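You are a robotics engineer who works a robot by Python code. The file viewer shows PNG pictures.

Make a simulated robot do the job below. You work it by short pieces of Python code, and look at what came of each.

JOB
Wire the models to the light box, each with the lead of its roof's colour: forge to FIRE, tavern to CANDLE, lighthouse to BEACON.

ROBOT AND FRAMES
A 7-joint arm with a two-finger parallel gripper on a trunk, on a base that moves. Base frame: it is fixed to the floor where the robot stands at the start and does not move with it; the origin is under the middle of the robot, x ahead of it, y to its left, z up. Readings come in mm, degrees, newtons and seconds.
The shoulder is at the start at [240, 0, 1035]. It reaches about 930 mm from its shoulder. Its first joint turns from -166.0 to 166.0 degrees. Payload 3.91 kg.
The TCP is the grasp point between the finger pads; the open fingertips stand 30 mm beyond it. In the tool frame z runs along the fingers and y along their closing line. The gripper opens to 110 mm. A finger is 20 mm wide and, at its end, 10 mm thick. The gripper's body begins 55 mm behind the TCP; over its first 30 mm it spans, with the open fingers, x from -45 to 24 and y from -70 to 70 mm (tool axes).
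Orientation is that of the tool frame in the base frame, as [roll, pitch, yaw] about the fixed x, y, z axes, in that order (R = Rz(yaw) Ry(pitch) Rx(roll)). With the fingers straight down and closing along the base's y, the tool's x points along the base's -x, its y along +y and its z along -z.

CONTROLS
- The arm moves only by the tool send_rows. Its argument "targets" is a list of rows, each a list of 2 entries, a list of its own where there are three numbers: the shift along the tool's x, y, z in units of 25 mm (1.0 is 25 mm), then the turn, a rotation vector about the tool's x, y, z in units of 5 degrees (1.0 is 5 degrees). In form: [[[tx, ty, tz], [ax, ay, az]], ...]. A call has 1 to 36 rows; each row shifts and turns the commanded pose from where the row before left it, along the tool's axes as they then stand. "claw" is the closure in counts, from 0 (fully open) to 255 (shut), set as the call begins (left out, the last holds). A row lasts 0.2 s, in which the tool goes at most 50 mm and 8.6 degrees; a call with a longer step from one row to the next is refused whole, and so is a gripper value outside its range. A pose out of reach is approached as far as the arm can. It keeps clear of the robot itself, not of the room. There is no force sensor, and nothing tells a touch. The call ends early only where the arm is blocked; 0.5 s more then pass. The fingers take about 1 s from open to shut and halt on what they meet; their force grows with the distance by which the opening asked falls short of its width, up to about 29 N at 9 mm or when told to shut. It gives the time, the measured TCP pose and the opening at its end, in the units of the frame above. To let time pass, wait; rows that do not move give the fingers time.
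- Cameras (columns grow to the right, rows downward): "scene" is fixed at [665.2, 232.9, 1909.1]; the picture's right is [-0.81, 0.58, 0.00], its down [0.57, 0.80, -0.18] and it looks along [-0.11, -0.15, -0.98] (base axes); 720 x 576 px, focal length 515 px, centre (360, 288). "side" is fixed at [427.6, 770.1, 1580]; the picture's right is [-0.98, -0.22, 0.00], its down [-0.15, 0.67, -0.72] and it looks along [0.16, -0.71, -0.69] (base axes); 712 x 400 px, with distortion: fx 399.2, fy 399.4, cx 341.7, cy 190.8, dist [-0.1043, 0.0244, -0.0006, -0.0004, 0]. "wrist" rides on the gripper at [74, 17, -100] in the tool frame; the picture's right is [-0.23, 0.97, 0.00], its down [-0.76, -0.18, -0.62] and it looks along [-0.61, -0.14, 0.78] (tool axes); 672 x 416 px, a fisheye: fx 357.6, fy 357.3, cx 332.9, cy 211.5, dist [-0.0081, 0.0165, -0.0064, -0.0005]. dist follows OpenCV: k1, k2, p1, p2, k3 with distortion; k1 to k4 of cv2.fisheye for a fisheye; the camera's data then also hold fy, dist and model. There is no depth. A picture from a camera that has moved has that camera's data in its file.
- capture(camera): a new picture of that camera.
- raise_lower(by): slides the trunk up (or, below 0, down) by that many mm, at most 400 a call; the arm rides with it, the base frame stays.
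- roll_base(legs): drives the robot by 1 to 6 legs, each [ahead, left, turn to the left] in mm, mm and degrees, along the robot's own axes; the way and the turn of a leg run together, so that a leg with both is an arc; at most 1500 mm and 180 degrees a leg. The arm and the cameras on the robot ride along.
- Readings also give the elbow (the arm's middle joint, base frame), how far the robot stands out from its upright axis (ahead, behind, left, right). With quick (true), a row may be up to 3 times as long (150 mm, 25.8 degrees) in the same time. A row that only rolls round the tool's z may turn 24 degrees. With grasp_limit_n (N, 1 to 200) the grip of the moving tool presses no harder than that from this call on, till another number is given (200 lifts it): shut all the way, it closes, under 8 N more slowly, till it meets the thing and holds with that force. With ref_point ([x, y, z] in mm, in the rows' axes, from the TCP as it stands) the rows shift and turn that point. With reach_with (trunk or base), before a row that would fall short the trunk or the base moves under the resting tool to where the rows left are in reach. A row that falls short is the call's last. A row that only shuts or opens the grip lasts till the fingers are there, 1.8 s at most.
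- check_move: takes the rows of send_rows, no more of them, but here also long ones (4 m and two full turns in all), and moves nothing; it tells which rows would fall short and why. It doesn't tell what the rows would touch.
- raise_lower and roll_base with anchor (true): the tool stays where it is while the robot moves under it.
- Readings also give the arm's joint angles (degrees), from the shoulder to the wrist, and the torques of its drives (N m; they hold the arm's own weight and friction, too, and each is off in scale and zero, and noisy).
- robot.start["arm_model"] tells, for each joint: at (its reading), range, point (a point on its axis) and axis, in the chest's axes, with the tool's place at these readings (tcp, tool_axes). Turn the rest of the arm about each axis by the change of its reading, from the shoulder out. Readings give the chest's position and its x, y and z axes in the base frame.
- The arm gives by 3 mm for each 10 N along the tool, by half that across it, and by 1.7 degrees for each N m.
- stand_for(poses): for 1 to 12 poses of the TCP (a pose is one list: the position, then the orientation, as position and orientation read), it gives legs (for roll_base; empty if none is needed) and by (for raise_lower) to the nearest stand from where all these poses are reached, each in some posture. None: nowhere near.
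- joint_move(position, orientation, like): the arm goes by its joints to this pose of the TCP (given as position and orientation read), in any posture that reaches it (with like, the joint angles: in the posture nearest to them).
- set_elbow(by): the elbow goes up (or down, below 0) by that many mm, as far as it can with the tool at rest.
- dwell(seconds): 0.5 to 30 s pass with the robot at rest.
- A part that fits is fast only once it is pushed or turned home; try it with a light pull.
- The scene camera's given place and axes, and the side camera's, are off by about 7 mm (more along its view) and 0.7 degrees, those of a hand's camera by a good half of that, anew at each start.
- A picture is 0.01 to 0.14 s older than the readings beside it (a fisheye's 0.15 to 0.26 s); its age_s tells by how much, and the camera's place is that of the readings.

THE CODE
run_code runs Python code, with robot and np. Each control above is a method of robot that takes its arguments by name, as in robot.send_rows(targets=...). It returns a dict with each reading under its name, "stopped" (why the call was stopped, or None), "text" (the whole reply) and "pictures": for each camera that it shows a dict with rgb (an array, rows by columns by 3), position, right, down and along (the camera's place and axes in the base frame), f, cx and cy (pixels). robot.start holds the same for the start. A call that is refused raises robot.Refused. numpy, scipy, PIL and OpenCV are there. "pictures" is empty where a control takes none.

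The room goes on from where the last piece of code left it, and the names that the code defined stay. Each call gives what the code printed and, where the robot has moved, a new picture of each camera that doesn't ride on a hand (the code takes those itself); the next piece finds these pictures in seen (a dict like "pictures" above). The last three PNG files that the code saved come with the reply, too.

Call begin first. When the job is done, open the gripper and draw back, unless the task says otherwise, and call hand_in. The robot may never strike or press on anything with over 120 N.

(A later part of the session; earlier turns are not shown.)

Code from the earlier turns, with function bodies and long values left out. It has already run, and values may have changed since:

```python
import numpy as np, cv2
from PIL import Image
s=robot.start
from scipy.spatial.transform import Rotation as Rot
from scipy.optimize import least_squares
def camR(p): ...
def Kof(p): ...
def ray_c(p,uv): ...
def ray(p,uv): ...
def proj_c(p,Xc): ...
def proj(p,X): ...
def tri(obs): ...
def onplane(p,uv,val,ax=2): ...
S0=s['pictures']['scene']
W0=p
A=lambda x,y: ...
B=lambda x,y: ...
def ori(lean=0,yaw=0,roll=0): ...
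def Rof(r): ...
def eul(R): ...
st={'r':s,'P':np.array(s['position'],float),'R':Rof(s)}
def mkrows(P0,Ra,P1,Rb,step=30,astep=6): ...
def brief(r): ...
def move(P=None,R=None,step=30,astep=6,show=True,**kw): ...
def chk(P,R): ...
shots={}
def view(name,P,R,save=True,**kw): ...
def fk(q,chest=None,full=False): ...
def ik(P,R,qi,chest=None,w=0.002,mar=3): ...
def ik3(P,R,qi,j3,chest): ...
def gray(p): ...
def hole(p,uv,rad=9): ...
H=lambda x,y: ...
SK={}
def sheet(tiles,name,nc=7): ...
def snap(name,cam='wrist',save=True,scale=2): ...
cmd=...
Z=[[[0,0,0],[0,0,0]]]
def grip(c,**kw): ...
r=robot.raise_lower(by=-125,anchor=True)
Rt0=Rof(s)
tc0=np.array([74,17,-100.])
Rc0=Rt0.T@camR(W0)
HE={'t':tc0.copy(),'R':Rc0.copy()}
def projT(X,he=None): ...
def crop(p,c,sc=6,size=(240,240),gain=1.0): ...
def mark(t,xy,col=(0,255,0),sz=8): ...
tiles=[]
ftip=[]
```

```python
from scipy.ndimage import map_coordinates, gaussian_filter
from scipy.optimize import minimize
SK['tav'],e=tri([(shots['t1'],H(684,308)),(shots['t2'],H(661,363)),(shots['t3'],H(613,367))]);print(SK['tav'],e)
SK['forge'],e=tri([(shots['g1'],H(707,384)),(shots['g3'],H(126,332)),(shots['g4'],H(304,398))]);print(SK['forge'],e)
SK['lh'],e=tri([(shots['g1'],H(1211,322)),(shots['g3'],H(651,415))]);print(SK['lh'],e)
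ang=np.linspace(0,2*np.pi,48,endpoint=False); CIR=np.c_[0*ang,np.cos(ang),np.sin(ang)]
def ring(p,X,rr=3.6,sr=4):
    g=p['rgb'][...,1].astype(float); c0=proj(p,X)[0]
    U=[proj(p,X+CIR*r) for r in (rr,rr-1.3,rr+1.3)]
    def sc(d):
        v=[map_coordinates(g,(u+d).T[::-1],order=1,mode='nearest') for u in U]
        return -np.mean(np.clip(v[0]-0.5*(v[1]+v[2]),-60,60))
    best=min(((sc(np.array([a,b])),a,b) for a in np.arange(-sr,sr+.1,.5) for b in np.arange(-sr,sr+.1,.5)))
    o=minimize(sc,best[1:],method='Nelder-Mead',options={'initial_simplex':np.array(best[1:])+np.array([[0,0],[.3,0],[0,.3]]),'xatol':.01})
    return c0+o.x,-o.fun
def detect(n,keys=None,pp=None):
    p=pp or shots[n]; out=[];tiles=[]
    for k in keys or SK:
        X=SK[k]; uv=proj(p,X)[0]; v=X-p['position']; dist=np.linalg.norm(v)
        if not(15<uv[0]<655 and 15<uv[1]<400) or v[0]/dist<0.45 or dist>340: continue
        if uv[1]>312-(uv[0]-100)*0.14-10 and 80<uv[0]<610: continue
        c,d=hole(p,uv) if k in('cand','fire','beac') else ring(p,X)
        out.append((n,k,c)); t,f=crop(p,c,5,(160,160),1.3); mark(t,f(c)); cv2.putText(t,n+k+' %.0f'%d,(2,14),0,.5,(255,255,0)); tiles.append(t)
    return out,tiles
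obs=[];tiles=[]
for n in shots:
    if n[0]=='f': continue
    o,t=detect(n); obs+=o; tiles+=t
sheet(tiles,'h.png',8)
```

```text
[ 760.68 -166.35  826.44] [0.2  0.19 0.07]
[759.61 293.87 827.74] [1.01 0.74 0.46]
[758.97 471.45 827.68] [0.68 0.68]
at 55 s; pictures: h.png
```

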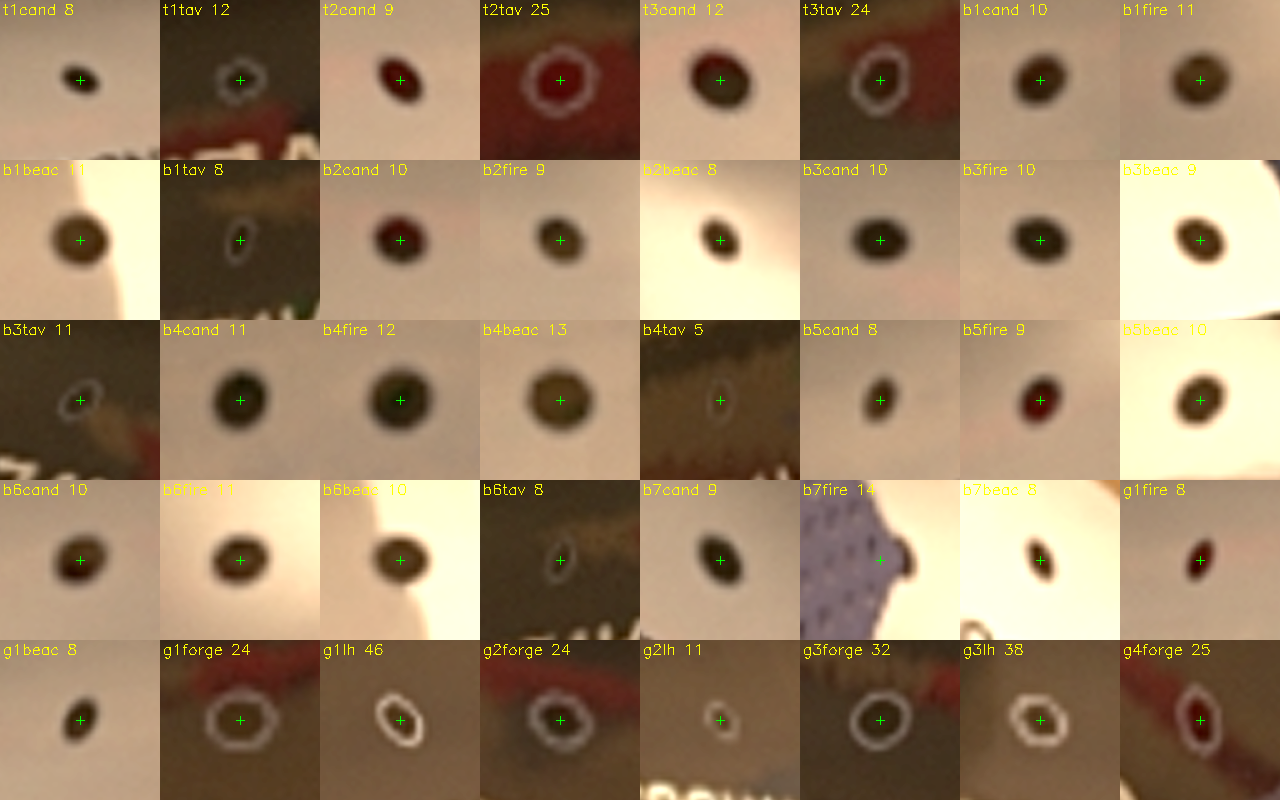

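```python
obs=[o for o in obs if (o[0],o[1])!=('b7','fire')]
rv=lambda R:Rot.from_matrix(R).as_rotvec(degrees=True)
Rv=lambda v:Rot.from_rotvec(v,degrees=True).as_matrix()
wn=[n for n in shots if shots[n]['cam']=='wrist' and (n[0]!='f' or n=='f0')]
tcn=np.mean([shots[n]['Rc'].T@(shots[n]['position']-shots[n]['tcp']) for n in wn],0)
Rcn=Rot.from_matrix([shots[n]['Rt'].T@camR(shots[n]) for n in wn]).mean().as_matrix()
print(tcn,rv(Rcn),rv(Rc0))
for n in wn:
    p=shots[n]; Rk=camR(p)@Rcn.T; Pk=p['position']-Rk@tcn
    print(n,p['tcp']-p['Pc'],Pk-p['Pc'],rv(p['Rt']@p['Rc'].T),rv(Rk@p['Rc'].T), (fk(p['q'],p['chest'])[0]-p['Pc']) if 'q' in p else '')
```

```text
[ 72.86  17.23 -99.29] [-27.37 -34.54  98.77] [-27.4  -34.52  98.71]
t1 [2.  0.  0.2] [1.18 0.5  1.45] [ 0.19 -0.   -0.23] [ 0.17 -0.1  -0.21] 
t2 [ 0.5 -0.4  0.5] [1.39 0.62 0.09] [ 0.   0.2 -0.1] [-0.17  0.26 -0.1 ] 
t3 [-0.7  0.9  0.4] [-0.26  2.35  0.64] [-0.22 -0.13 -0.02] [-0.24 -0.13 -0.06] 
b1 [0.2 0.5 0. ] [ 1.04 -1.61 -1.06] [-0.17 -0.   -0.  ] [-0.08  0.12 -0.  ] 
b2 [0.5 1.  0.2] [0.89 0.75 0.82] [ 0.18  0.22 -0.05] [ 0.05  0.25 -0.08] 
b3 [-1.5 -0.3  0.6] [-0.82 -0.87  0.5 ] [ 0.03 -0.35 -0.03] [-0.04 -0.33 -0.17] 
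b4 [-1.3 -0.1  0.9] [-1.11 -0.44 -0.48] [-0.  0. -0.] [-0.07 -0.05 -0.05] 
b5 [-0.3  1.  -0.6] [-0.18  0.87 -1.15] [-0.41 -0.03  0.13] [-0.35 -0.11  0.11] 
f0 [-1.7 -1.2 -0.8] [ 0.07 -1.35  0.06] [-0.1  0.2  0.1] [0.03 0.11 0.02] [-1.43 -1.84 -0.29]
b6 [-0.5 -2.   0.6] [-0.56 -1.95  0.81] [-0.18 -0.1   0.02] [-0.17 -0.13  0.02] [-0.45 -1.39  0.65]
b7 [-1.5 -1.3 -0.7] [-1.37 -1.42 -1.34] [-0.16 -0.15  0.07] [-0.03 -0.03  0.1 ] [-1.76 -3.2  -2.5 ]
g1 [-1.1 -1.6 -1.5] [-1.55 -1.17 -1.06] [-0.09 -0.01  0.36] [-0.08 -0.02  0.4 ] [-1.56 -1.3  -2.94]
g2 [-1.4 -2.4 -0.2] [-2.67 -1.32 -0.93] [-0.14 -0.25  0.17] [-0.19 -0.28  0.16] [-1.71 -1.72 -2.07]
g3 [-1.4  1.  -0.8] [-0.27 -1.4  -1.02] [-0.14 -0.25  0.07] [-0.22 -0.24  0.12] [-0.55 -1.13 -0.52]
g4 [-1.  -0.8 -1.9] [-1.07 -1.31  0.63] [ 0.1  -0.18 -0.08] [ 0.1  -0.16 -0.02] [-2.52 -0.56 -1.46]
at 55 s; pictures: none, as the robot has not moved
```

```python
def readpose(p):
    Rk=camR(p)@Rcn.T; Pk=p['position']-Rk@tcn
    return (p['tcp']+Pk)/2, Rot.from_matrix([p['Rt'],Rk]).mean().as_matrix()
for n in shots: shots[n]['ep']=0 if n in cmd else 1
KEYS=['tav','cand','fire','beac','forge','lh']
def BA(obs):
    names=sorted(set(o[0] for o in obs)); ix={n:i for i,n in enumerate(names)}; neps=max(shots[n]['ep'] for n in names)+1
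    rp={n:readpose(shots[n]) for n in names}
    def un(x):
        he={'t':tcn+x[:3],'R':Rv(x[3:6])@Rcn}; X={k:SK[k]+x[6+3*i:9+3*i] for i,k in enumerate(KEYS)}
        return he,X,x[24:27],x[27:27+3*neps].reshape(-1,3),x[27+3*neps:].reshape(-1,6)
    def f(x,rep=False):
        he,X,fi,b,d=un(x); res=[x[:3]/3,x[3:6]/.4,(fi-[9.5,.5,30])/[.8,.6,.6],b.ravel()/2]
        poses={}
        for n in names:
            i=ix[n]; P=rp[n][0]+d[i,:3]; R=Rv(d[i,3:])@rp[n][1]; poses[n]=(P,R)
            res+=[d[i,:3]/.5,d[i,3:]/.1,(P-shots[n]['Pc']-b[shots[n]['ep']])/.6,rv(R@shots[n]['Rc'].T)/.25]
        ro=[]
        for n,k,c in obs:
            P,R=poses[n]; ro.append(projT(R.T@(X[k]-P),he)[0]-c)
        rf=[projT([fi[0],sg*(o+fi[1]),fi[2]],he)[0]-c for sg,o,c in ftip]
        zs=np.array([X[k][2] for k in KEYS[1:4]])
        if rep: return np.array(ro),np.array(rf),poses
        return np.concatenate(res+[np.ravel(ro)/.25,np.ravel(rf)/.5,(zs-zs.mean())/.05])
    o=least_squares(f,np.r_[np.zeros(24),9.5,.5,30,np.zeros(3*neps+6*len(names))],loss='soft_l1',f_scale=2)
    he,X,fi,b,d=un(o.x); ro,rf,poses=f(o.x,True); sd=np.sqrt(np.diag(np.linalg.inv(o.jac.T@o.jac)))
    print('he',he['t'],o.x[3:6],'sd',sd[:6],'finger',fi,'bias',b); print('rms',ro.std(0),rf.std(0))
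    for i,k in enumerate(KEYS): print(k,X[k],sd[6+3*i:9+3*i])
    for n in names: print(n,poses[n][0]-shots[n]['Pc'],rv(poses[n][1]@shots[n]['Rc'].T))
    return he,X,poses,b
he,X,poses,bias=BA(obs)
```

```text
he [ 75.28  18.31 -99.23] [ 0.18 -0.28  0.15] sd [0.47 0.23 0.56 0.07 0.12 0.06] finger [ 9.48  0.76 29.74] bias [[ 0.1   0.3   0.14]
 [-1.16 -1.31 -0.55]]
rms [0.07 0.05] [0.27 0.3 ]
tav [ 759.84 -166.81  825.39] [0.53 0.34 0.63]
cand [759.63  11.03 825.82] [0.36 0.24 0.59]
fire [759.69  62.92 825.83] [0.38 0.24 0.59]
beac [759.75 114.82 825.85] [0.38 0.26 0.59]
forge [759.93 292.84 825.96] [0.57 0.31 0.68]
lh [760.43 473.28 825.85] [1.13 0.97 0.92]
b1 [ 0.28 -0.13 -0.54] [-0.12  0.07 -0.01]
b2 [0.32 1.01 0.01] [ 0.1   0.24 -0.04]
b3 [-0.68 -0.42  0.23] [-0.   -0.29 -0.13]
b4 [-1.09 -0.78  0.4 ] [-0.03 -0.02 -0.09]
b5 [ 0.13  1.03 -0.61] [-0.32 -0.06  0.16]
b6 [-0.94 -1.92  0.75] [-0.17 -0.12  0.01]
b7 [-1.17 -1.36 -0.77] [-0.09 -0.09  0.07]
g1 [-1.25 -1.17 -1.64] [-0.1   0.03  0.35]
g2 [-1.64 -1.63 -0.29] [-0.11 -0.26  0.16]
g3 [-0.9  -0.73 -0.46] [-0.15 -0.25  0.07]
g4 [-1.2  -1.2  -0.79] [ 0.08 -0.12 -0.04]
t1 [1.33 0.31 0.68] [ 0.18 -0.08 -0.21]
t2 [0.57 0.06 0.47] [-0.07  0.18 -0.08]
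t3 [-0.09  1.46  0.35] [-0.2  -0.12 -0.  ]
at 55 s; pictures: none, as the robot has not moved
```

```python
HE.update(he); SK.update(X); BIAS=bias[1].copy()
def campose(p,pose=None):
    if pose is None:
        P,R=readpose(p); P=0.55*P+0.45*(p['Pc']+BIAS)
    else: P,R=pose
    q=dict(p); q['position']=P+R@HE['t']; Rc=R@HE['R']; q['right'],q['down'],q['along']=Rc.T; q['Pe']=P; q['Re']=R; return q
CP={n:campose(shots[n],poses[n]) for n in poses}
def colness(rgb,col):
    f=rgb.astype(float)+4; sm=f.sum(2); r,g,b=[f[...,i]/sm for i in range(3)]
    return {'green':g-r,'red':r-1.5*g,'blue':b-r}[col]
def axis(yaw,pitch=0): 
    a,b=np.radians([yaw,pitch]); return np.array([np.cos(a)*np.cos(b),np.sin(a)*np.cos(b),np.sin(b)])
def basis(a):
    u=np.cross([0,0,1.],a); u/=np.linalg.norm(u); return u,np.cross(a,u)
A72=np.linspace(0,2*np.pi,72,endpoint=False)
def circ(C,a,r):
    u,v=basis(a); return C+r*(np.outer(np.cos(A72),u)+np.outer(np.sin(A72),v))
def hullpts(pf,F,a,r,L):  # F = centre of body's front face
    U=np.vstack([pf(circ(F,a,r)),pf(circ(F-a*L,a,r))]); h=cv2.convexHull(U.astype(np.float32),returnPoints=False)[:,0]; return U[h]
def resamp(h,ds=1.5):
    hh=np.vstack([h,h[:1]]); d=np.r_[0,np.cumsum(np.linalg.norm(np.diff(hh,axis=0),axis=1))]; t=np.arange(0,d[-1],ds)
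    P=np.c_[np.interp(t,d,hh[:,0]),np.interp(t,d,hh[:,1])]; T=np.roll(P,-1,0)-np.roll(P,1,0); N=np.c_[T[:,1],-T[:,0]]; N/=np.linalg.norm(N,axis=1)[:,None]
    N*=np.sign(((P-P.mean(0))*N).sum(1))[:,None]; return P,N
def sdist(h,Q):
    e=np.roll(h,-1,0)-h; ln=np.linalg.norm(e,axis=1); k=ln>1e-6; n=np.c_[e[k,1],-e[k,0]]/ln[k,None]; n*=np.sign(((h[k]-h.mean(0))*n).sum(1))[:,None]
    return (Q@n.T-(h[k]*n).sum(1)).max(1)
def edges(rgb,col,h,w=5):
    cn=colness(rgb,col); P,N=resamp(h); ts=np.arange(-w-2,w+2.01,.25); out=[]; f=rgb.astype(float)
    for p,n in zip(P,N):
        xy=p+np.outer(ts,n)
        if xy.min()<1 or xy[:,0].max()>670 or xy[:,1].max()>414: continue
        v=map_coordinates(cn,xy.T[::-1],order=1); g=-np.gradient(gaussian_filter(v,2)); i=8+np.argmax(g[8:-8])
        if v[i-8]-v[i+8]<0.1: continue
        c=np.array([map_coordinates(f[...,k],xy[i-8:i+9].T[::-1],order=1) for k in range(3)]).T
        dv=c[0]-c[-1]; al=np.clip((c-c[-1])@dv/(dv@dv),0,1); t=ts[i-8]+np.trapezoid(al,dx=.25)
        out.append(p+n*t)
    return np.array(out).reshape(-1,2)
PR,PL,PIN=7.8,28,9.5
def fitplug(views,col,F,yaw,free=False,zfix=None,draw=True):
    x=np.r_[F,yaw,0,PR,PL]
    for w in (7,4,2.5,2):
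        E=[edges(p['rgb'],col,hullpts(lambda X:proj(p,X),x[:3],axis(x[3],x[4]),x[5],x[6]),w) for p in views]
        def f(x):
            res=[sdist(hullpts(lambda X:proj(p,X),x[:3],axis(x[3],x[4]),x[5],x[6]),e) for p,e in zip(views,E) if len(e)]
            return np.concatenate(res+[[x[4]*5]+([] if free else [(x[5]-PR)*100,(x[6]-PL)*100])+([] if zfix is None else [(x[2]-zfix)*30])])
        o=least_squares(f,x,loss='soft_l1',f_scale=.5,diff_step=None); x=o.x
    print(col,'F',x[:3],'yaw,pitch,r,L',x[3:],'med res',np.median(abs(o.fun)).round(2))
    tiles=[]
    for p,e in zip(views,E):
        a=axis(x[3],x[4]); t,fm=crop(p,proj(p,x[:3]-a*x[6]/2)[0],3,(360,300))
        cv2.polylines(t,[np.round(fm(hullpts(lambda X:proj(p,X),x[:3],a,x[5],x[6]))).astype(np.int32)],True,(255,255,255)); mark(t,fm(proj(p,[x[:3]+a*PIN,x[:3]-a*(x[6]+10)])),(0,255,255)); tiles.append(t)
    return x,tiles
Fg,e=tri([(CP['g1'],H(644,89)),(CP['g3'],H(103,36))]); print(Fg,e)
xg,t1=fitplug([CP[n] for n in('g1','g2','g4')],'green',Fg,93,free=True)
Fr,e=tri([(CP['g1'],H(1218,204)),(CP['g3'],H(670,300))]); print(Fr,e)
xr,t2=fitplug([CP[n] for n in('g1','g2','g3','g4')],'red',Fr,87,free=True)
Fr2,e=tri([(CP['t1'],H(586,202)),(CP['t2'],H(503,221))]); print(Fr2,e)
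xr2,t3=fitplug([CP[n] for n in('t1','t2','t3')],'red',Fr2,-87,free=True)
sheet(t1+t2+t3,'h.png',4)
```

```text
[667.51 289.02 805.87] [0.39 0.39]
green F [666.92 288.91 806.35] yaw,pitch,r,L [89.95 -0.02  6.28 27.53] med res 0.24
[716.35 458.96 809.42] [0.21 0.21]
red F [720.33 460.86 805.86] yaw,pitch,r,L [89.61  0.09  6.27 26.06] med res 0.23
[ 709.63 -192.54  805.33] [0.13 0.13]
red F [ 709.8  -191.63  805.34] yaw,pitch,r,L [-91.02  -0.03   6.18  27.57] med res 0.24
at 55 s; pictures: h.png
```

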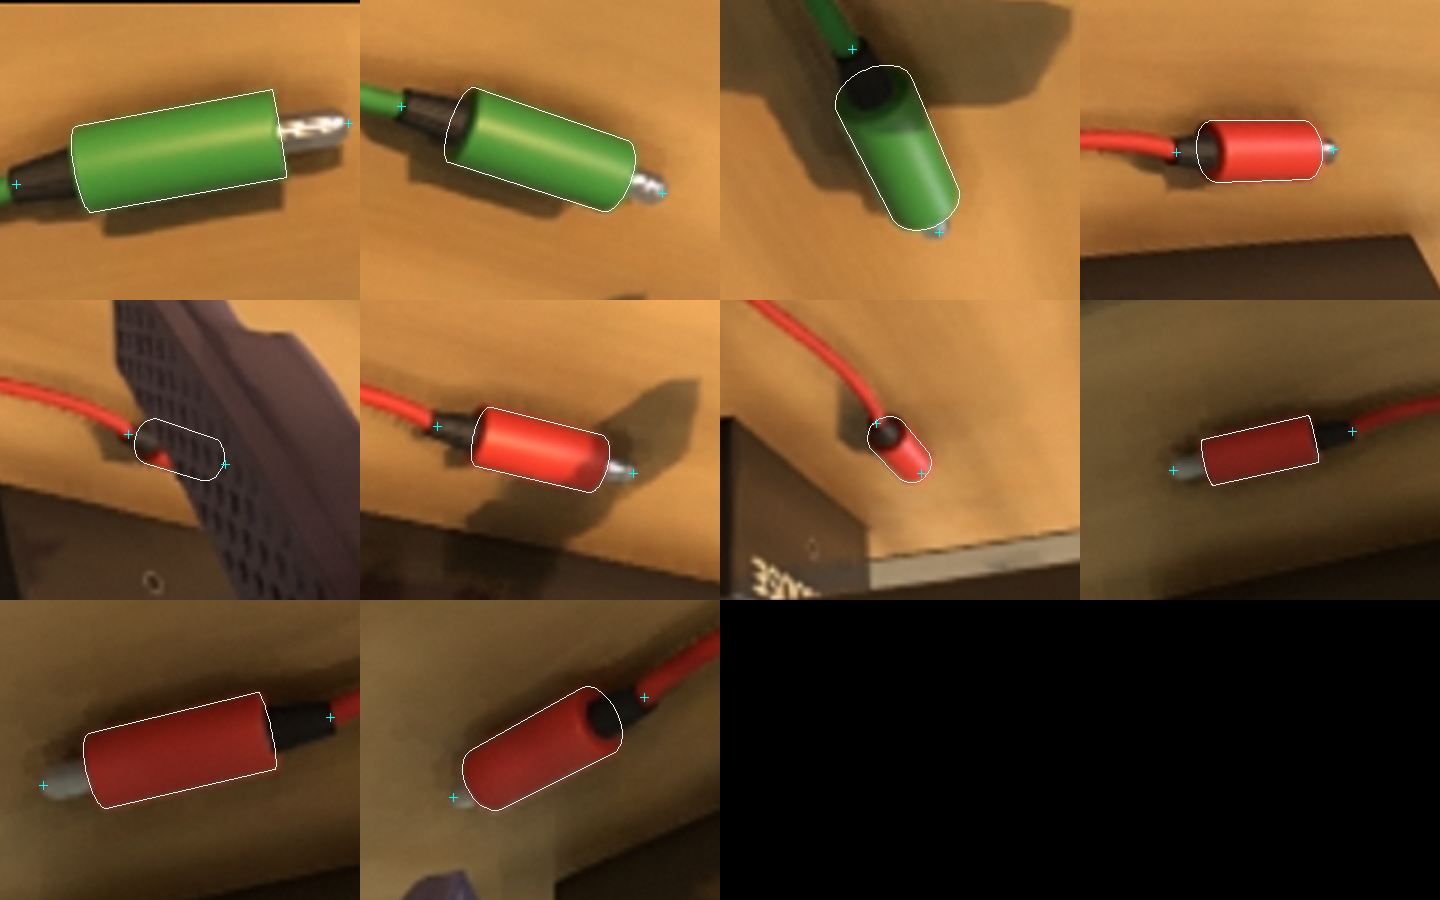

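```python
PR,PL=6.3,27.5
for n in shots:
    if shots[n]['ep']==1: shots[n]['Pc']=shots[n]['Pc']+BIAS; shots[n]['ep']=0
st['P']=st['P']+BIAS; BIAS=np.zeros(3)
ZP=806.0; LEAN=25
def gpose(F,yaw,lean=LEAN,back=14.0,clear=1.2):
    R=ori(lean,yaw); tip=np.array(F,float)-axis(yaw)*back; tip[2]=799.6+clear+10*np.sin(np.radians(lean))
    return tip-30*R[:,2],R
def cl(o): return int(round(255*(1-o/110)))
def look(name,save=True):
    st['r']=robot.dwell(seconds=0.6); p=snap(name,save=save); p['ep']=0; CP[name]=campose(p); return CP[name]
for nm,L in {'tav eave R':[('t1',(575,556)),('b1',(88,712)),('b4',(82,660))],'tav eave L':[('t1',(852,500)),('b4',(195,640))],'forge eave R':[('b1',(1215,600)),('b4',(1212,565))]}.items():
    print(nm,*tri([(CP[n],H(*xy)) for n,xy in L]))
P,R=gpose(xg[:3],90)
move(P+[0,0,25],R,claw=cl(34)); p=look('gl1')
x,t=fitplug([CP['g1'],CP['g2'],p],'green',xg[:3],90)
x,t=fitplug([p],'green',xg[:3],90,zfix=ZP)
```

```text
tav eave R [ 769.65 -218.4   922.7 ] [0.57 0.97 0.51]
tav eave L [ 763.57 -119.43  915.96] [5.15 5.15]
forge eave R [728.28 179.84 921.55] [5.61 5.61]
t 55.9 pos [665.9, 261.8, 855.9] err [-1.02 -0.44 -1.32] aerr [-0.    0.09  0.14] open 33.7 stop None 
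   q [-75.0, 92.7, 108.9, 109.3, 114.1, 86.4, 51.5] elb [367.6, 338.5, 1158.2] tq [0.11, 15.55, -8.92, 0.58, 0.38, 0.39, 0.05]
green F [667.33 288.98 805.86] yaw,pitch,r,L [90.05  0.05  6.3  27.5 ] med res 0.37
green F [667.61 289.63 806.  ] yaw,pitch,r,L [90.19 -0.02  6.3  27.5 ] med res 0.19
at 57 s; pictures: scene, side, gl1.png
```

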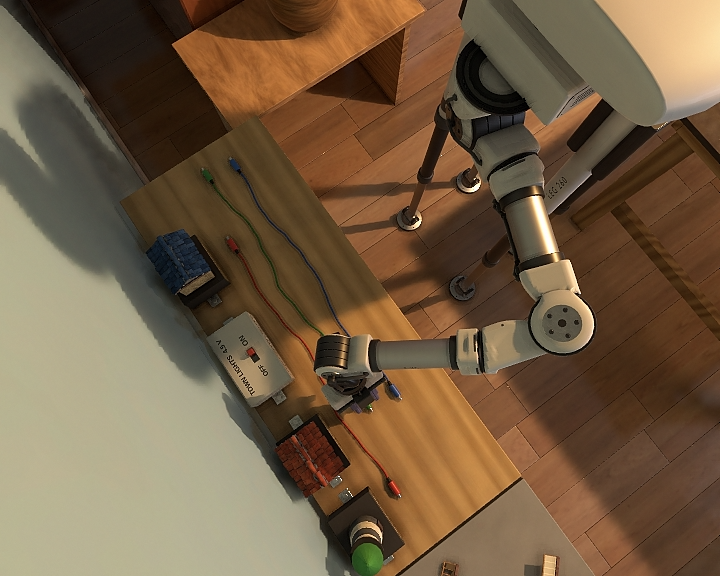

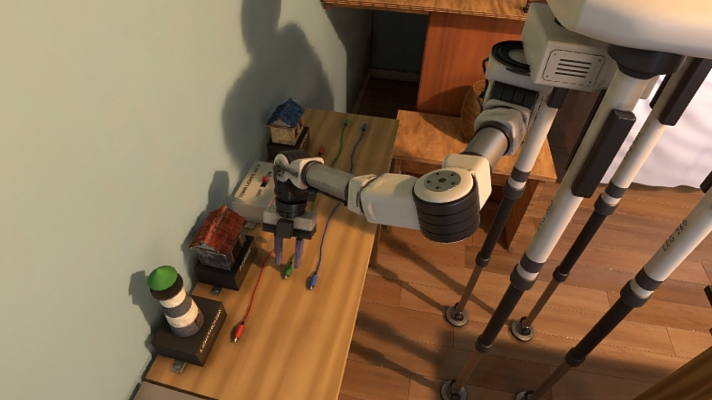

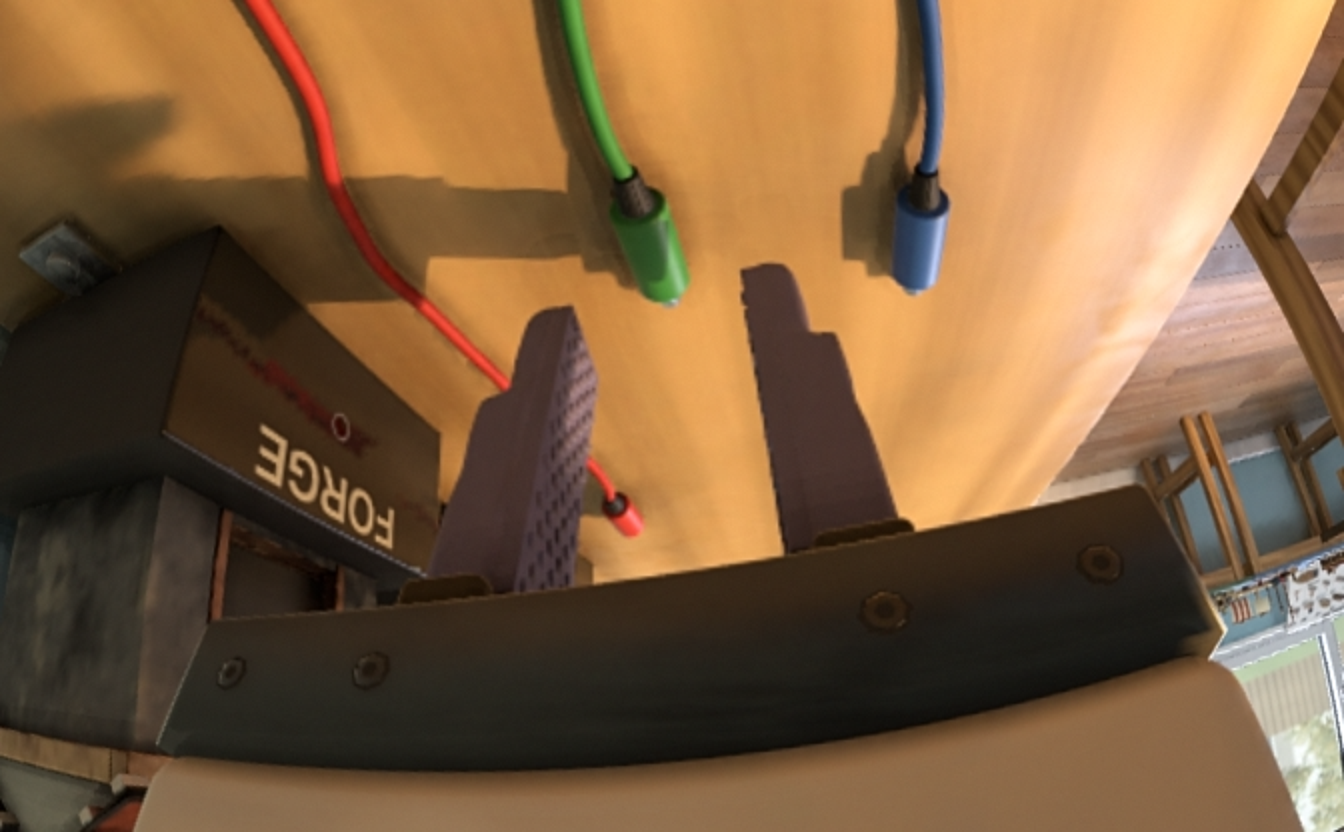

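```python
P,R=gpose([667.4,289.2,806],90)
move(P+[0,0,4],R,step=10); move(P+[0,0,0.5],R,step=2); p=look('gl2',False); brief(st['r'])
x,t1=fitplug([p],'green',xg[:3],90,zfix=ZP)
print('Pe-P',p['Pe']-P)
print(grip(255)); p=look('gl3',False); brief(st['r'])
def zoomT(names,X=(0,0,28),sc=5,size=(450,600),gain=1.2,fn='h.png',ov=None):
    tl=[]
    for n in names:
        t,f=crop(shots[n],projT(X)[0],sc,size,gain); cv2.putText(t,n,(4,18),0,.6,(255,255,0))
        if ov: ov(n,t,f)
        tl.append(t)
    sheet(tl,fn,min(len(tl),3))
move(P+[0,0,25],R,step=10); look('gl4',False)
zoomT(['gl2','gl3','gl4'])
```

```text
t 57.5 pos [666.4, 261.4, 835.1] err [-1.   -1.12 -1.12] aerr [-0.1   0.09  0.14] open 33.7 stop None 
   q [-74.3, 91.1, 110.9, 108.0, 116.0, 85.0, 50.8] elb [367.7, 340.8, 1149.2] tq [0.71, 15.52, -8.63, 0.31, 0.47, 0.24, 0.02]
t 58.3 pos [665.6, 263.0, 832.8] err [-1.8   0.48  0.08] aerr [-0.1  -0.09  0.06] open 33.7 stop None 
   q [-74.5, 91.8, 110.2, 108.3, 115.2, 85.4, 51.2] elb [369.2, 338.5, 1142.8] tq [1.34, 14.82, -8.28, 0.06, 0.51, 0.21, 0.05]
t 58.9 pos [666.4, 264.1, 832.2] err [-1.    1.58 -0.52] aerr [-0.1 -0.   0.1] open 33.7 stop None 
   q [-74.5, 91.7, 110.2, 108.2, 115.2, 85.4, 51.2] elb [369.2, 338.5, 1142.8] tq [0.55, 14.91, -8.85, 0.55, 0.42, 0.33, 0.1]
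green F [666.78 289.12 806.  ] yaw,pitch,r,L [90.12 -0.07  6.3  27.5 ] med res 0.29
Pe-P [-0.12  0.33  0.31]
11.3
t 61.1 pos [666.4, 264.1, 832.2] err [-1.    1.58 -0.52] aerr [-0.1 -0.   0.1] open 11.3 stop None 
   q [-74.5, 91.7, 110.2, 108.2, 115.2, 85.4, 51.2] elb [369.2, 338.5, 1142.8] tq [0.38, 15.47, -8.89, 0.23, 0.45, 0.3, 0.09]
t 62.1 pos [666.1, 262.5, 856.6] err [-1.3  -0.02 -0.62] aerr [-0.1  -0.09  0.06] open 11.3 stop None 
   q [-75.2, 93.8, 108.1, 109.6, 112.9, 86.6, 51.7] elb [362.9, 339.7, 1155.6] tq [0.6, 15.62, -8.67, 0.21, 0.45, 0.41, 0.03]
at 63 s; pictures: scene, side, h.png
```

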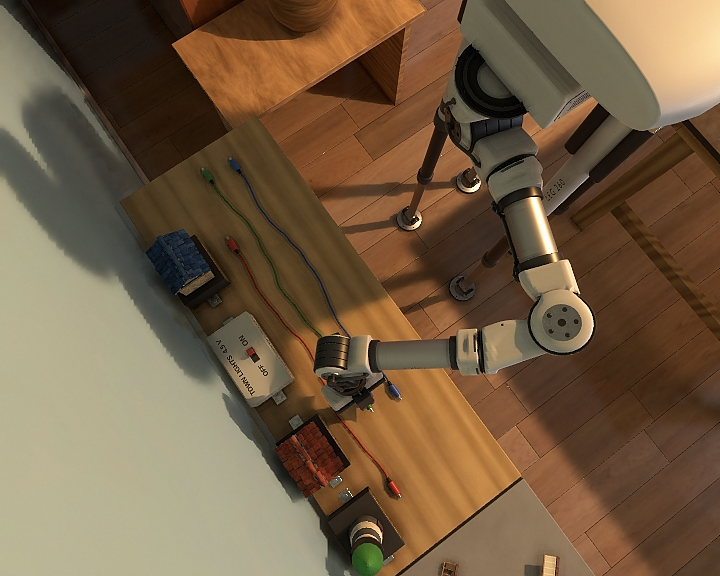

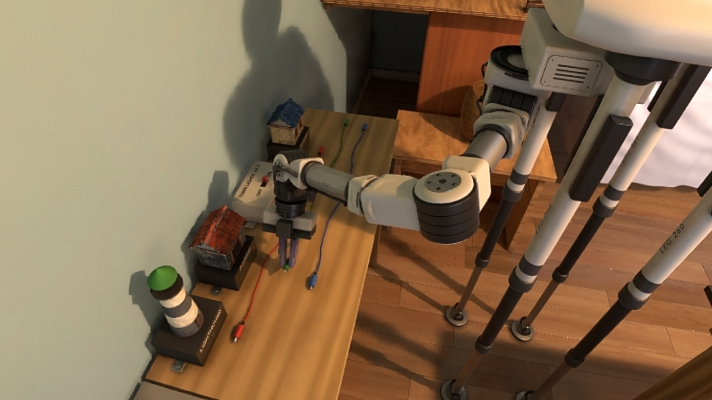

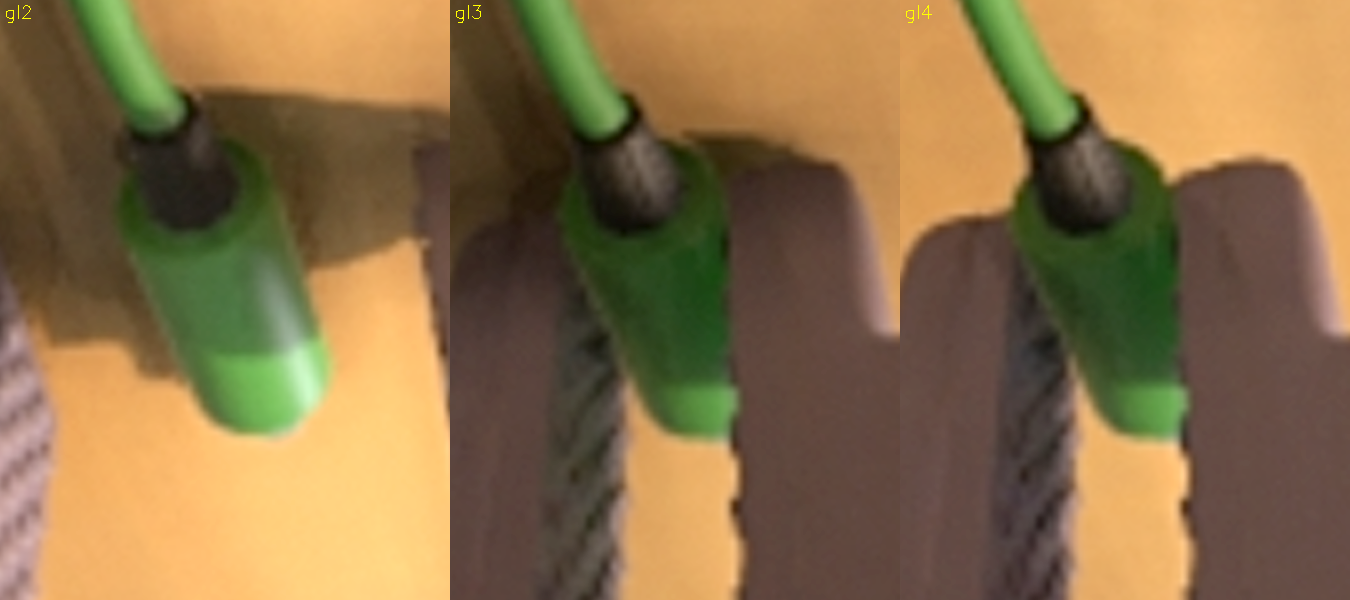

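```python
P,R=gpose([660,520,806],45)
Pm,Rm=gpose([650,440,806],80)
move(Pm+[0,0,30],Rm,step=15,astep=4)
move(P+[0,0,20],R,step=12,astep=4)
move(P+[0,0,1],R,step=6); look('gl5',False)
grip(cl(30)); look('gl6',False)
move(P+[0,0,50],R,step=15); look('gl7')
zoomT(['gl4','gl5','gl6'])
```

```text
t 65.3 pos [644.8, 415.9, 861.4] err [-0.57  2.17 -0.82] aerr [-0.18  0.12  0.64] open 11.3 stop None 
   q [-86.8, 96.7, 110.2, 99.1, 112.4, 71.6, 80.2] elb [292.9, 358.0, 1171.3] tq [0.59, 16.71, -8.76, -0.43, 0.58, 0.12, 0.05]
t 67.6 pos [640.0, 501.7, 852.5] err [-1.14  0.56  0.28] aerr [0.  0.  0.1] open 11.3 stop None 
   q [-93.8, 94.9, 111.0, 88.3, 103.7, 50.6, 132.3] elb [248.5, 363.6, 1162.5] tq [1.05, 18.03, -8.83, -0.92, 0.44, -0.33, 0.02]
t 68.8 pos [641.8, 502.1, 832.5] err [ 0.66  0.96 -0.72] aerr [0.  0.  0.1] open 11.3 stop None 
   q [-93.1, 93.2, 112.4, 87.1, 105.4, 49.3, 131.7] elb [252.5, 361.1, 1152.7] tq [1.11, 17.42, -8.36, -1.11, 0.28, -0.33, 0.12]
t 72.7 pos [640.5, 500.1, 882.0] err [-0.64 -1.04 -0.22] aerr [0.  0.  0.2] open 30.3 stop None 
   q [-94.5, 97.6, 109.3, 89.8, 101.1, 52.2, 132.8] elb [244.4, 359.5, 1180.5] tq [0.52, 17.15, -8.82, -1.58, 0.43, -0.4, 0.13]
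at 73 s; pictures: scene, side, gl7.png, h.png
```

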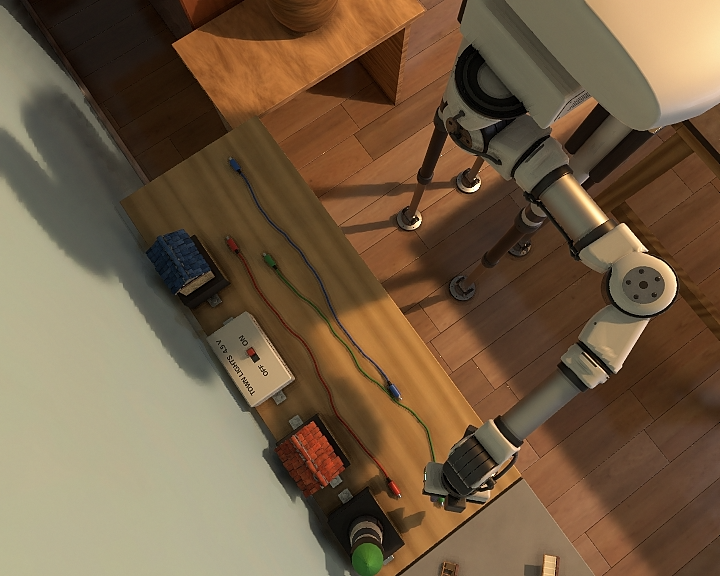

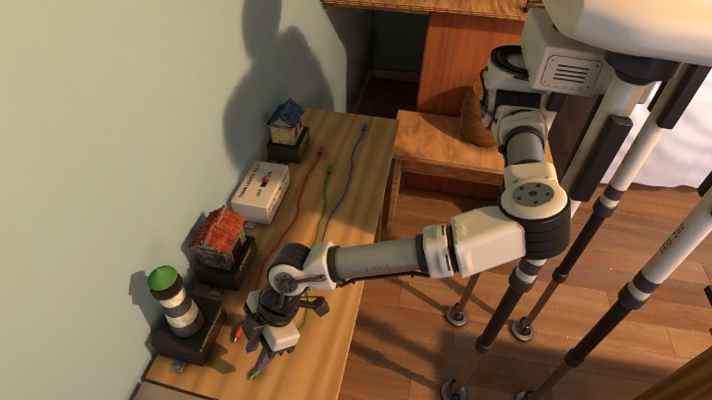

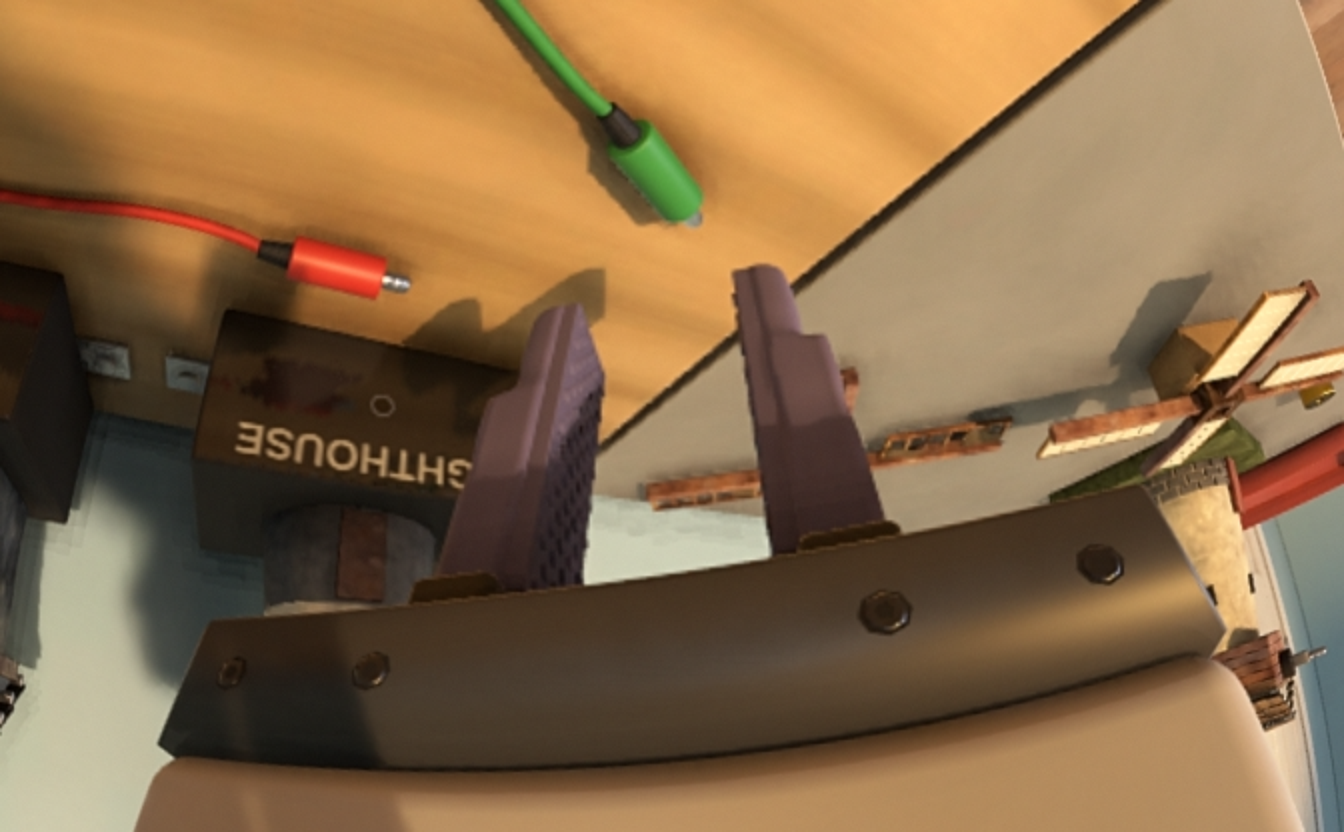

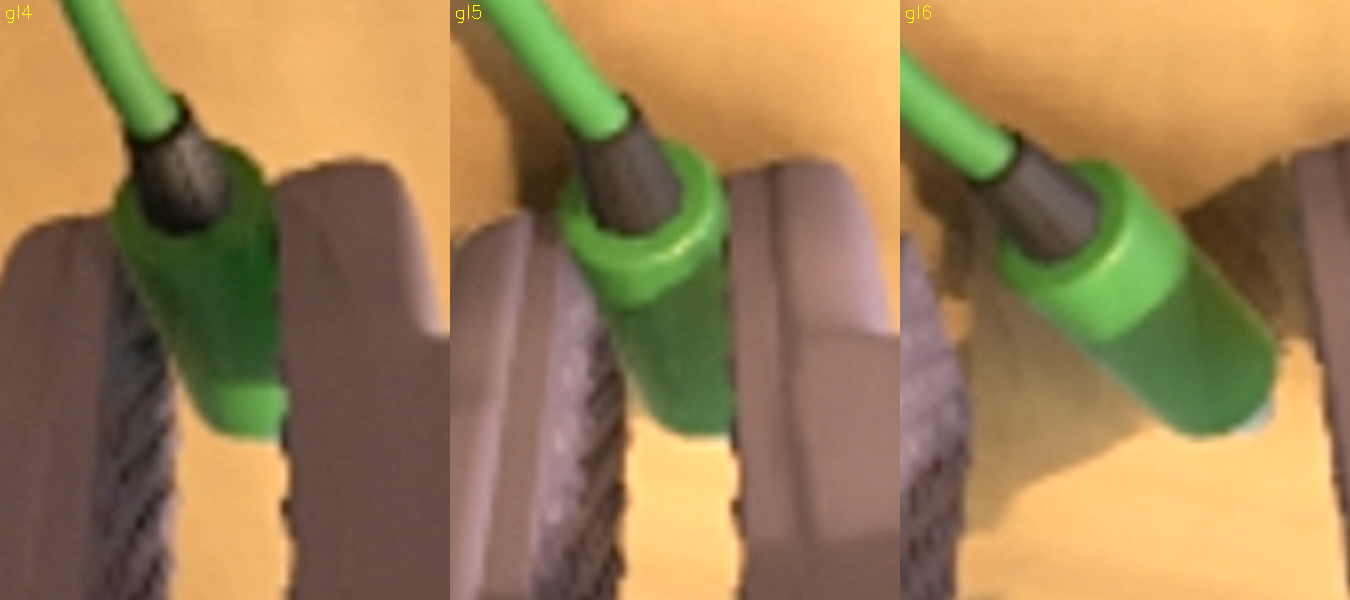

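```python
def top(fn='top.png',pic=None,z=802):
    p=pic or seen['scene']; xs=np.arange(880,460,-0.8); ys=np.arange(600,-430,-0.8)
    Y,Xg=np.meshgrid(ys,xs); uv=proj(p,np.c_[Xg.ravel(),Y.ravel(),np.full(Xg.size,z)]+SOFF).astype(np.float32)
    im=cv2.remap(p['rgb'],uv[:,0].reshape(Xg.shape),uv[:,1].reshape(Xg.shape),cv2.INTER_CUBIC)
    for y in range(-400,600,100): cv2.putText(im,str(y),(int((600-y)/.8)-12,520),0,.4,(255,255,255)); cv2.line(im,(int((600-y)/.8),495),(int((600-y)/.8),505),(255,255,255))
    for x in range(500,900,100): cv2.putText(im,str(x),(10,int((880-x)/.8)+4),0,.4,(255,255,255)); cv2.line(im,(0,int((880-x)/.8)),(8,int((880-x)/.8)),(255,255,255))
    Image.fromarray(im).save(fn)
for uv,X in ((A(883,1103),[720.3,447,806]),(A(797,848),[667,275,806]),(A(397,374),[710,-178,806])): print(onplane(S0,uv,806)-X)
SOFF=np.array([2.,-5,0])
top()
xg,t=fitplug([CP['gl7']],'green',[656,522,806],60,zfix=ZP)
p=CP['gl7']
# tower: tangent rays at its foot
for xy in [(268,560),(435,565),(270,610)]: print(ray(p,H(*xy)))
cen=np.array([812,473.3]) 
for n,xy in [('gl7',(266,560)),('gl7',(436,560)),('g3',(524,555)),('g3',(684,555)),('g1',(1268,520))]:
    o,d=ray(CP[n],H(*xy)); nn=np.array([d[1],-d[0]])/np.hypot(*d[:2]); print(n,nn,nn@o[:2], nn@(cen-o[:2]))
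```

```text
[ 8.21 -7.02  0.  ]
[10.46 -5.83  0.  ]
[ 8.11 -1.92  0.  ]
green F [656.8  524.96 806.  ] yaw,pitch,r,L [61.48 -0.02  6.3  27.5 ] med res 0.15
(array([550.74, 435.49, 939.86]), array([ 0.96,  0.03, -0.26]))
(array([550.74, 435.49, 939.86]), array([ 0.93,  0.26, -0.27]))
(array([550.74, 435.49, 939.86]), array([ 0.98,  0.04, -0.2 ]))
gl7 [ 0.03 -1.  ] -420.5162653402984 -30.761820209819817
gl7 [ 0.27 -0.96] -271.55587795939596 33.758764370876115
g3 [ 0.3  -0.95] -175.00702182116615 -30.062120648602274
g3 [ 0.51 -0.86] -22.135224241237722 32.919134596987504
g1 [ 0.68 -0.73] 178.85700431944474 27.722361548941905
at 73 s; pictures: top.png
```

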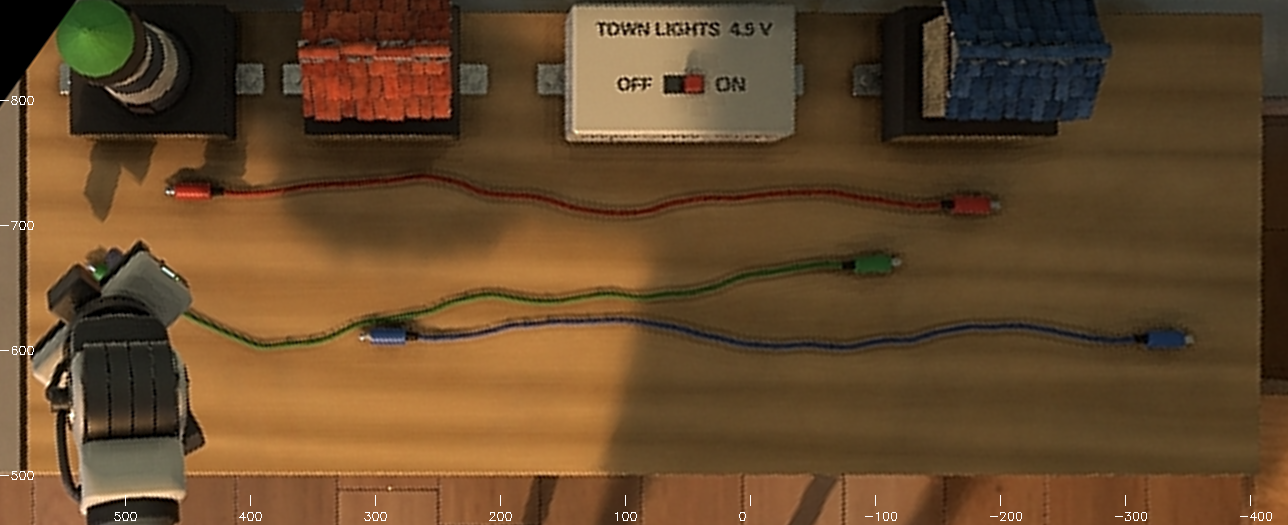

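```python
SOFF=np.array([9.,-5,0])
C=np.array([720.3,447.3,806]); P,R=gpose(C+axis(70)*14,70)
move([680,430,882],R,step=15,astep=4,claw=cl(34))
move(P+[0,0,25],R,step=10); p=look('rl1')
x,t=fitplug([p],'red',xr[:3],90,zfix=ZP)
x,t=fitplug([p,CP['g3'],CP['gl7']],'red',xr[:3],90)
```

```text
t 75.4 pos [679.3, 430.1, 881.7] err [-0.7  0.1 -0.3] aerr [-0.06 -0.17  0.02] open 34.4 stop None 
   q [-84.2, 99.4, 110.6, 93.8, 108.3, 65.2, 93.1] elb [308.5, 351.7, 1192.1] tq [0.63, 17.33, -8.68, -1.6, 0.47, -0.11, 0.14]
t 76.8 pos [716.0, 436.8, 855.5] err [ 0.04  1.41 -1.72] aerr [-0.09  0.03  0.5 ] open 34.4 stop None 
   q [-78.0, 95.8, 112.0, 84.8, 108.5, 64.3, 94.5] elb [349.3, 345.5, 1168.4] tq [0.99, 18.18, -8.23, -1.79, 0.57, -0.12, 0.13]
red F [719.94 460.39 806.  ] yaw,pitch,r,L [88.79  0.    6.3  27.5 ] med res 0.17
red F [719.83 460.24 806.46] yaw,pitch,r,L [88.5  -0.23  6.28 27.5 ] med res 0.27
at 77 s; pictures: scene, side, rl1.png
```

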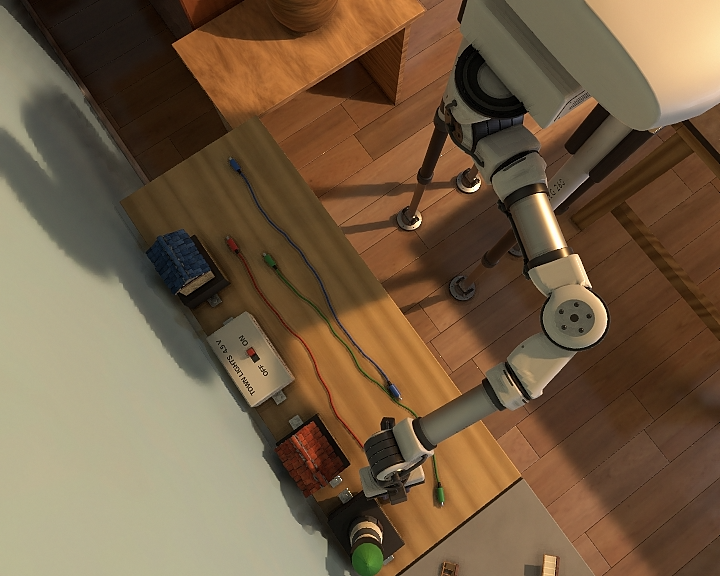

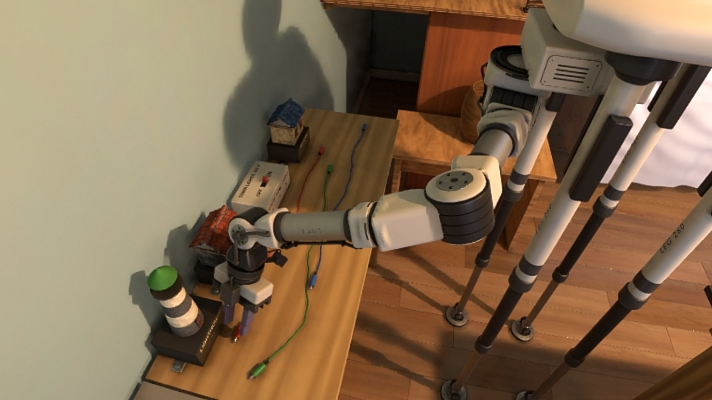

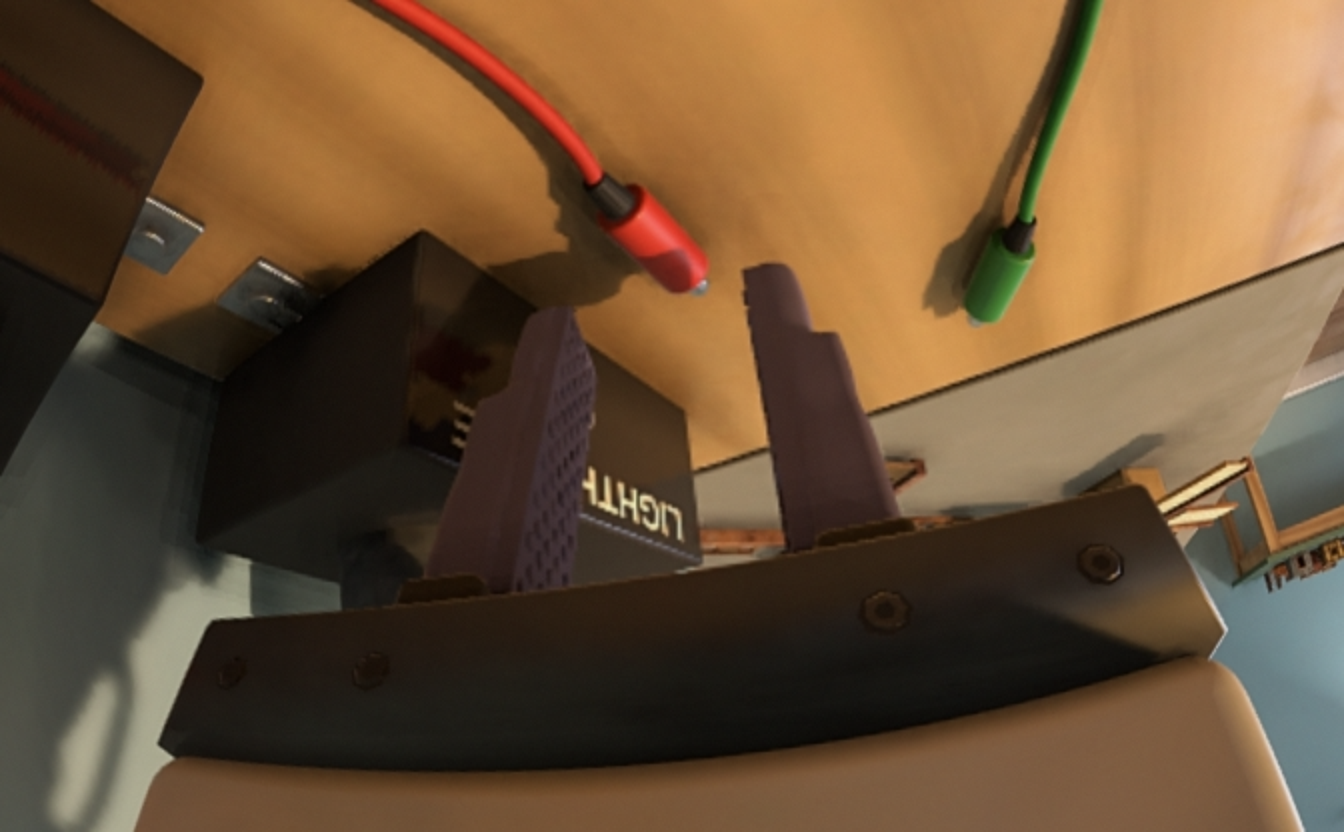

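```python
C=np.array([719.6,446.7,806]); P,R=gpose(C+axis(70)*14,70)
move(P+[0,0,4],R,step=8); move(P+[0,0,0.5],R,step=2); look('rl2',False)
print(grip(255)); p=look('rl3',False)
move(P+[-5,0,25],R,step=10); look('rl4',False)
def inhand(name,col,Ft,at,draw=None,prior=(0.5,0.4,3,2)):
    rgb=shots[name]['rgb']; up=np.cross(at,[0,1.,0]); up*=np.sign(-up[2])
    def mod(x):
        F=Ft+x[0]*at+x[1]*np.array([0,1.,0])+x[2]*up; a=at+np.radians(x[3])*up+np.radians(x[4])*np.array([0,1.,0]); return F,a/np.linalg.norm(a)
    x=np.zeros(5); o=shots[name]['open']/2+0.7
    fin=projT([[9.5,o,30],[9.5,o,-20]]); 
    for w in (5,3,2):
        F,a=mod(x); E=edges(rgb,col,hullpts(projT,F,a,PR,PL),w)
        d=fin[1]-fin[0]; nn=np.array([d[1],-d[0]])/np.linalg.norm(d); keep=~(((E-fin[0])@nn>-4)&(E[:,1]>fin[0,1]-3))
        bt=projT([F-a*PL,F-a*(PL+25)]); d=bt[1]-bt[0]; d/=np.linalg.norm(d); rel=E-bt[0]; keep&=~((rel@d>0)&(abs(rel@np.array([d[1],-d[0]]))<12.5))
        E=E[keep]
        def f(x):
            F,a=mod(x); return np.r_[sdist(hullpts(projT,F,a,PR,PL),E),x[0]*.1,x[1]*.3,x[2]*3,x[3]*.3,x[4]*.1]
        x=least_squares(f,x,loss='soft_l1',f_scale=.4).x
    F,a=mod(x); print(name,'d(along,y,up,pitch,yaw)',x,'F',F,'a',a,'n',len(E),'res',np.median(abs(f(x))).round(2))
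    t,fm=crop(shots[name],projT([0,0,28])[0],5,(450,600),1.2); cv2.polylines(t,[np.round(fm(hullpts(projT,F,a,PR,PL))).astype(np.int32)],True,(255,255,255)); mark(t,fm(E),(0,255,255),3)
    cv2.polylines(t,[np.round(fm(projT(circ(F+a*8,a,2.75)))).astype(np.int32)],True,(255,255,0))
    return F,a,t
Pn,Rn=gpose([0,0,ZP],0); FT=Rn.T@(np.array([0,0,ZP])-Pn); AT=Rn.T@axis(0); print(FT,AT)
res=[inhand(n,c,FT,AT) for n,c in (('gl3','green'),('rl3','red'),('rl4','red'))]
sheet([r[2] for r in res],'h.png',3)
```

```text
t 78.5 pos [714.1, 435.1, 835.5] err [-1.16  0.31 -0.72] aerr [-0.09  0.03  0.5 ] open 34.4 stop None 
   q [-77.4, 94.2, 113.4, 84.1, 110.1, 63.0, 93.6] elb [347.8, 343.9, 1154.9] tq [0.68, 18.39, -8.33, -0.79, 0.54, -0.05, 0.05]
t 79.3 pos [716.6, 436.4, 832.6] err [ 1.34  1.61 -0.12] aerr [-0.09  0.03  0.5 ] open 34.4 stop None 
   q [-77.2, 93.8, 113.6, 83.6, 110.3, 62.8, 93.6] elb [351.5, 344.1, 1154.6] tq [0.53, 18.84, -8.46, -1.22, 0.47, -0.03, 0.06]
11.9
t 83.1 pos [710.6, 435.4, 857.3] err [0.34 0.61 0.08] aerr [-0.25 -0.1   0.42] open 11.9 stop None 
   q [-78.7, 96.3, 112.2, 86.1, 108.6, 64.1, 94.0] elb [341.8, 347.3, 1172.1] tq [0.68, 19.0, -8.91, -1.37, 0.43, 0.1, 0.08]
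[-13.1    0.    35.03] [-0.91  0.    0.42]
gl3 d(along,y,up,pitch,yaw) [ 0.12  0.46 -0.09  1.81  1.13] F [-13.17   0.46  35.17] a [-0.92  0.02  0.39] n 47 res 0.43
rl3 d(along,y,up,pitch,yaw) [ 1.14 -0.35 -0.9   2.63  1.09] F [-13.76  -0.35  36.33] a [-0.92  0.02  0.38] n 53 res 0.35
rl4 d(along,y,up,pitch,yaw) [-0.77 -0.04 -0.14 -1.17  0.03] F [-12.34  -0.04  34.84] a [-0.9   0.    0.44] n 48 res 0.35
at 84 s; pictures: scene, side, h.png
```

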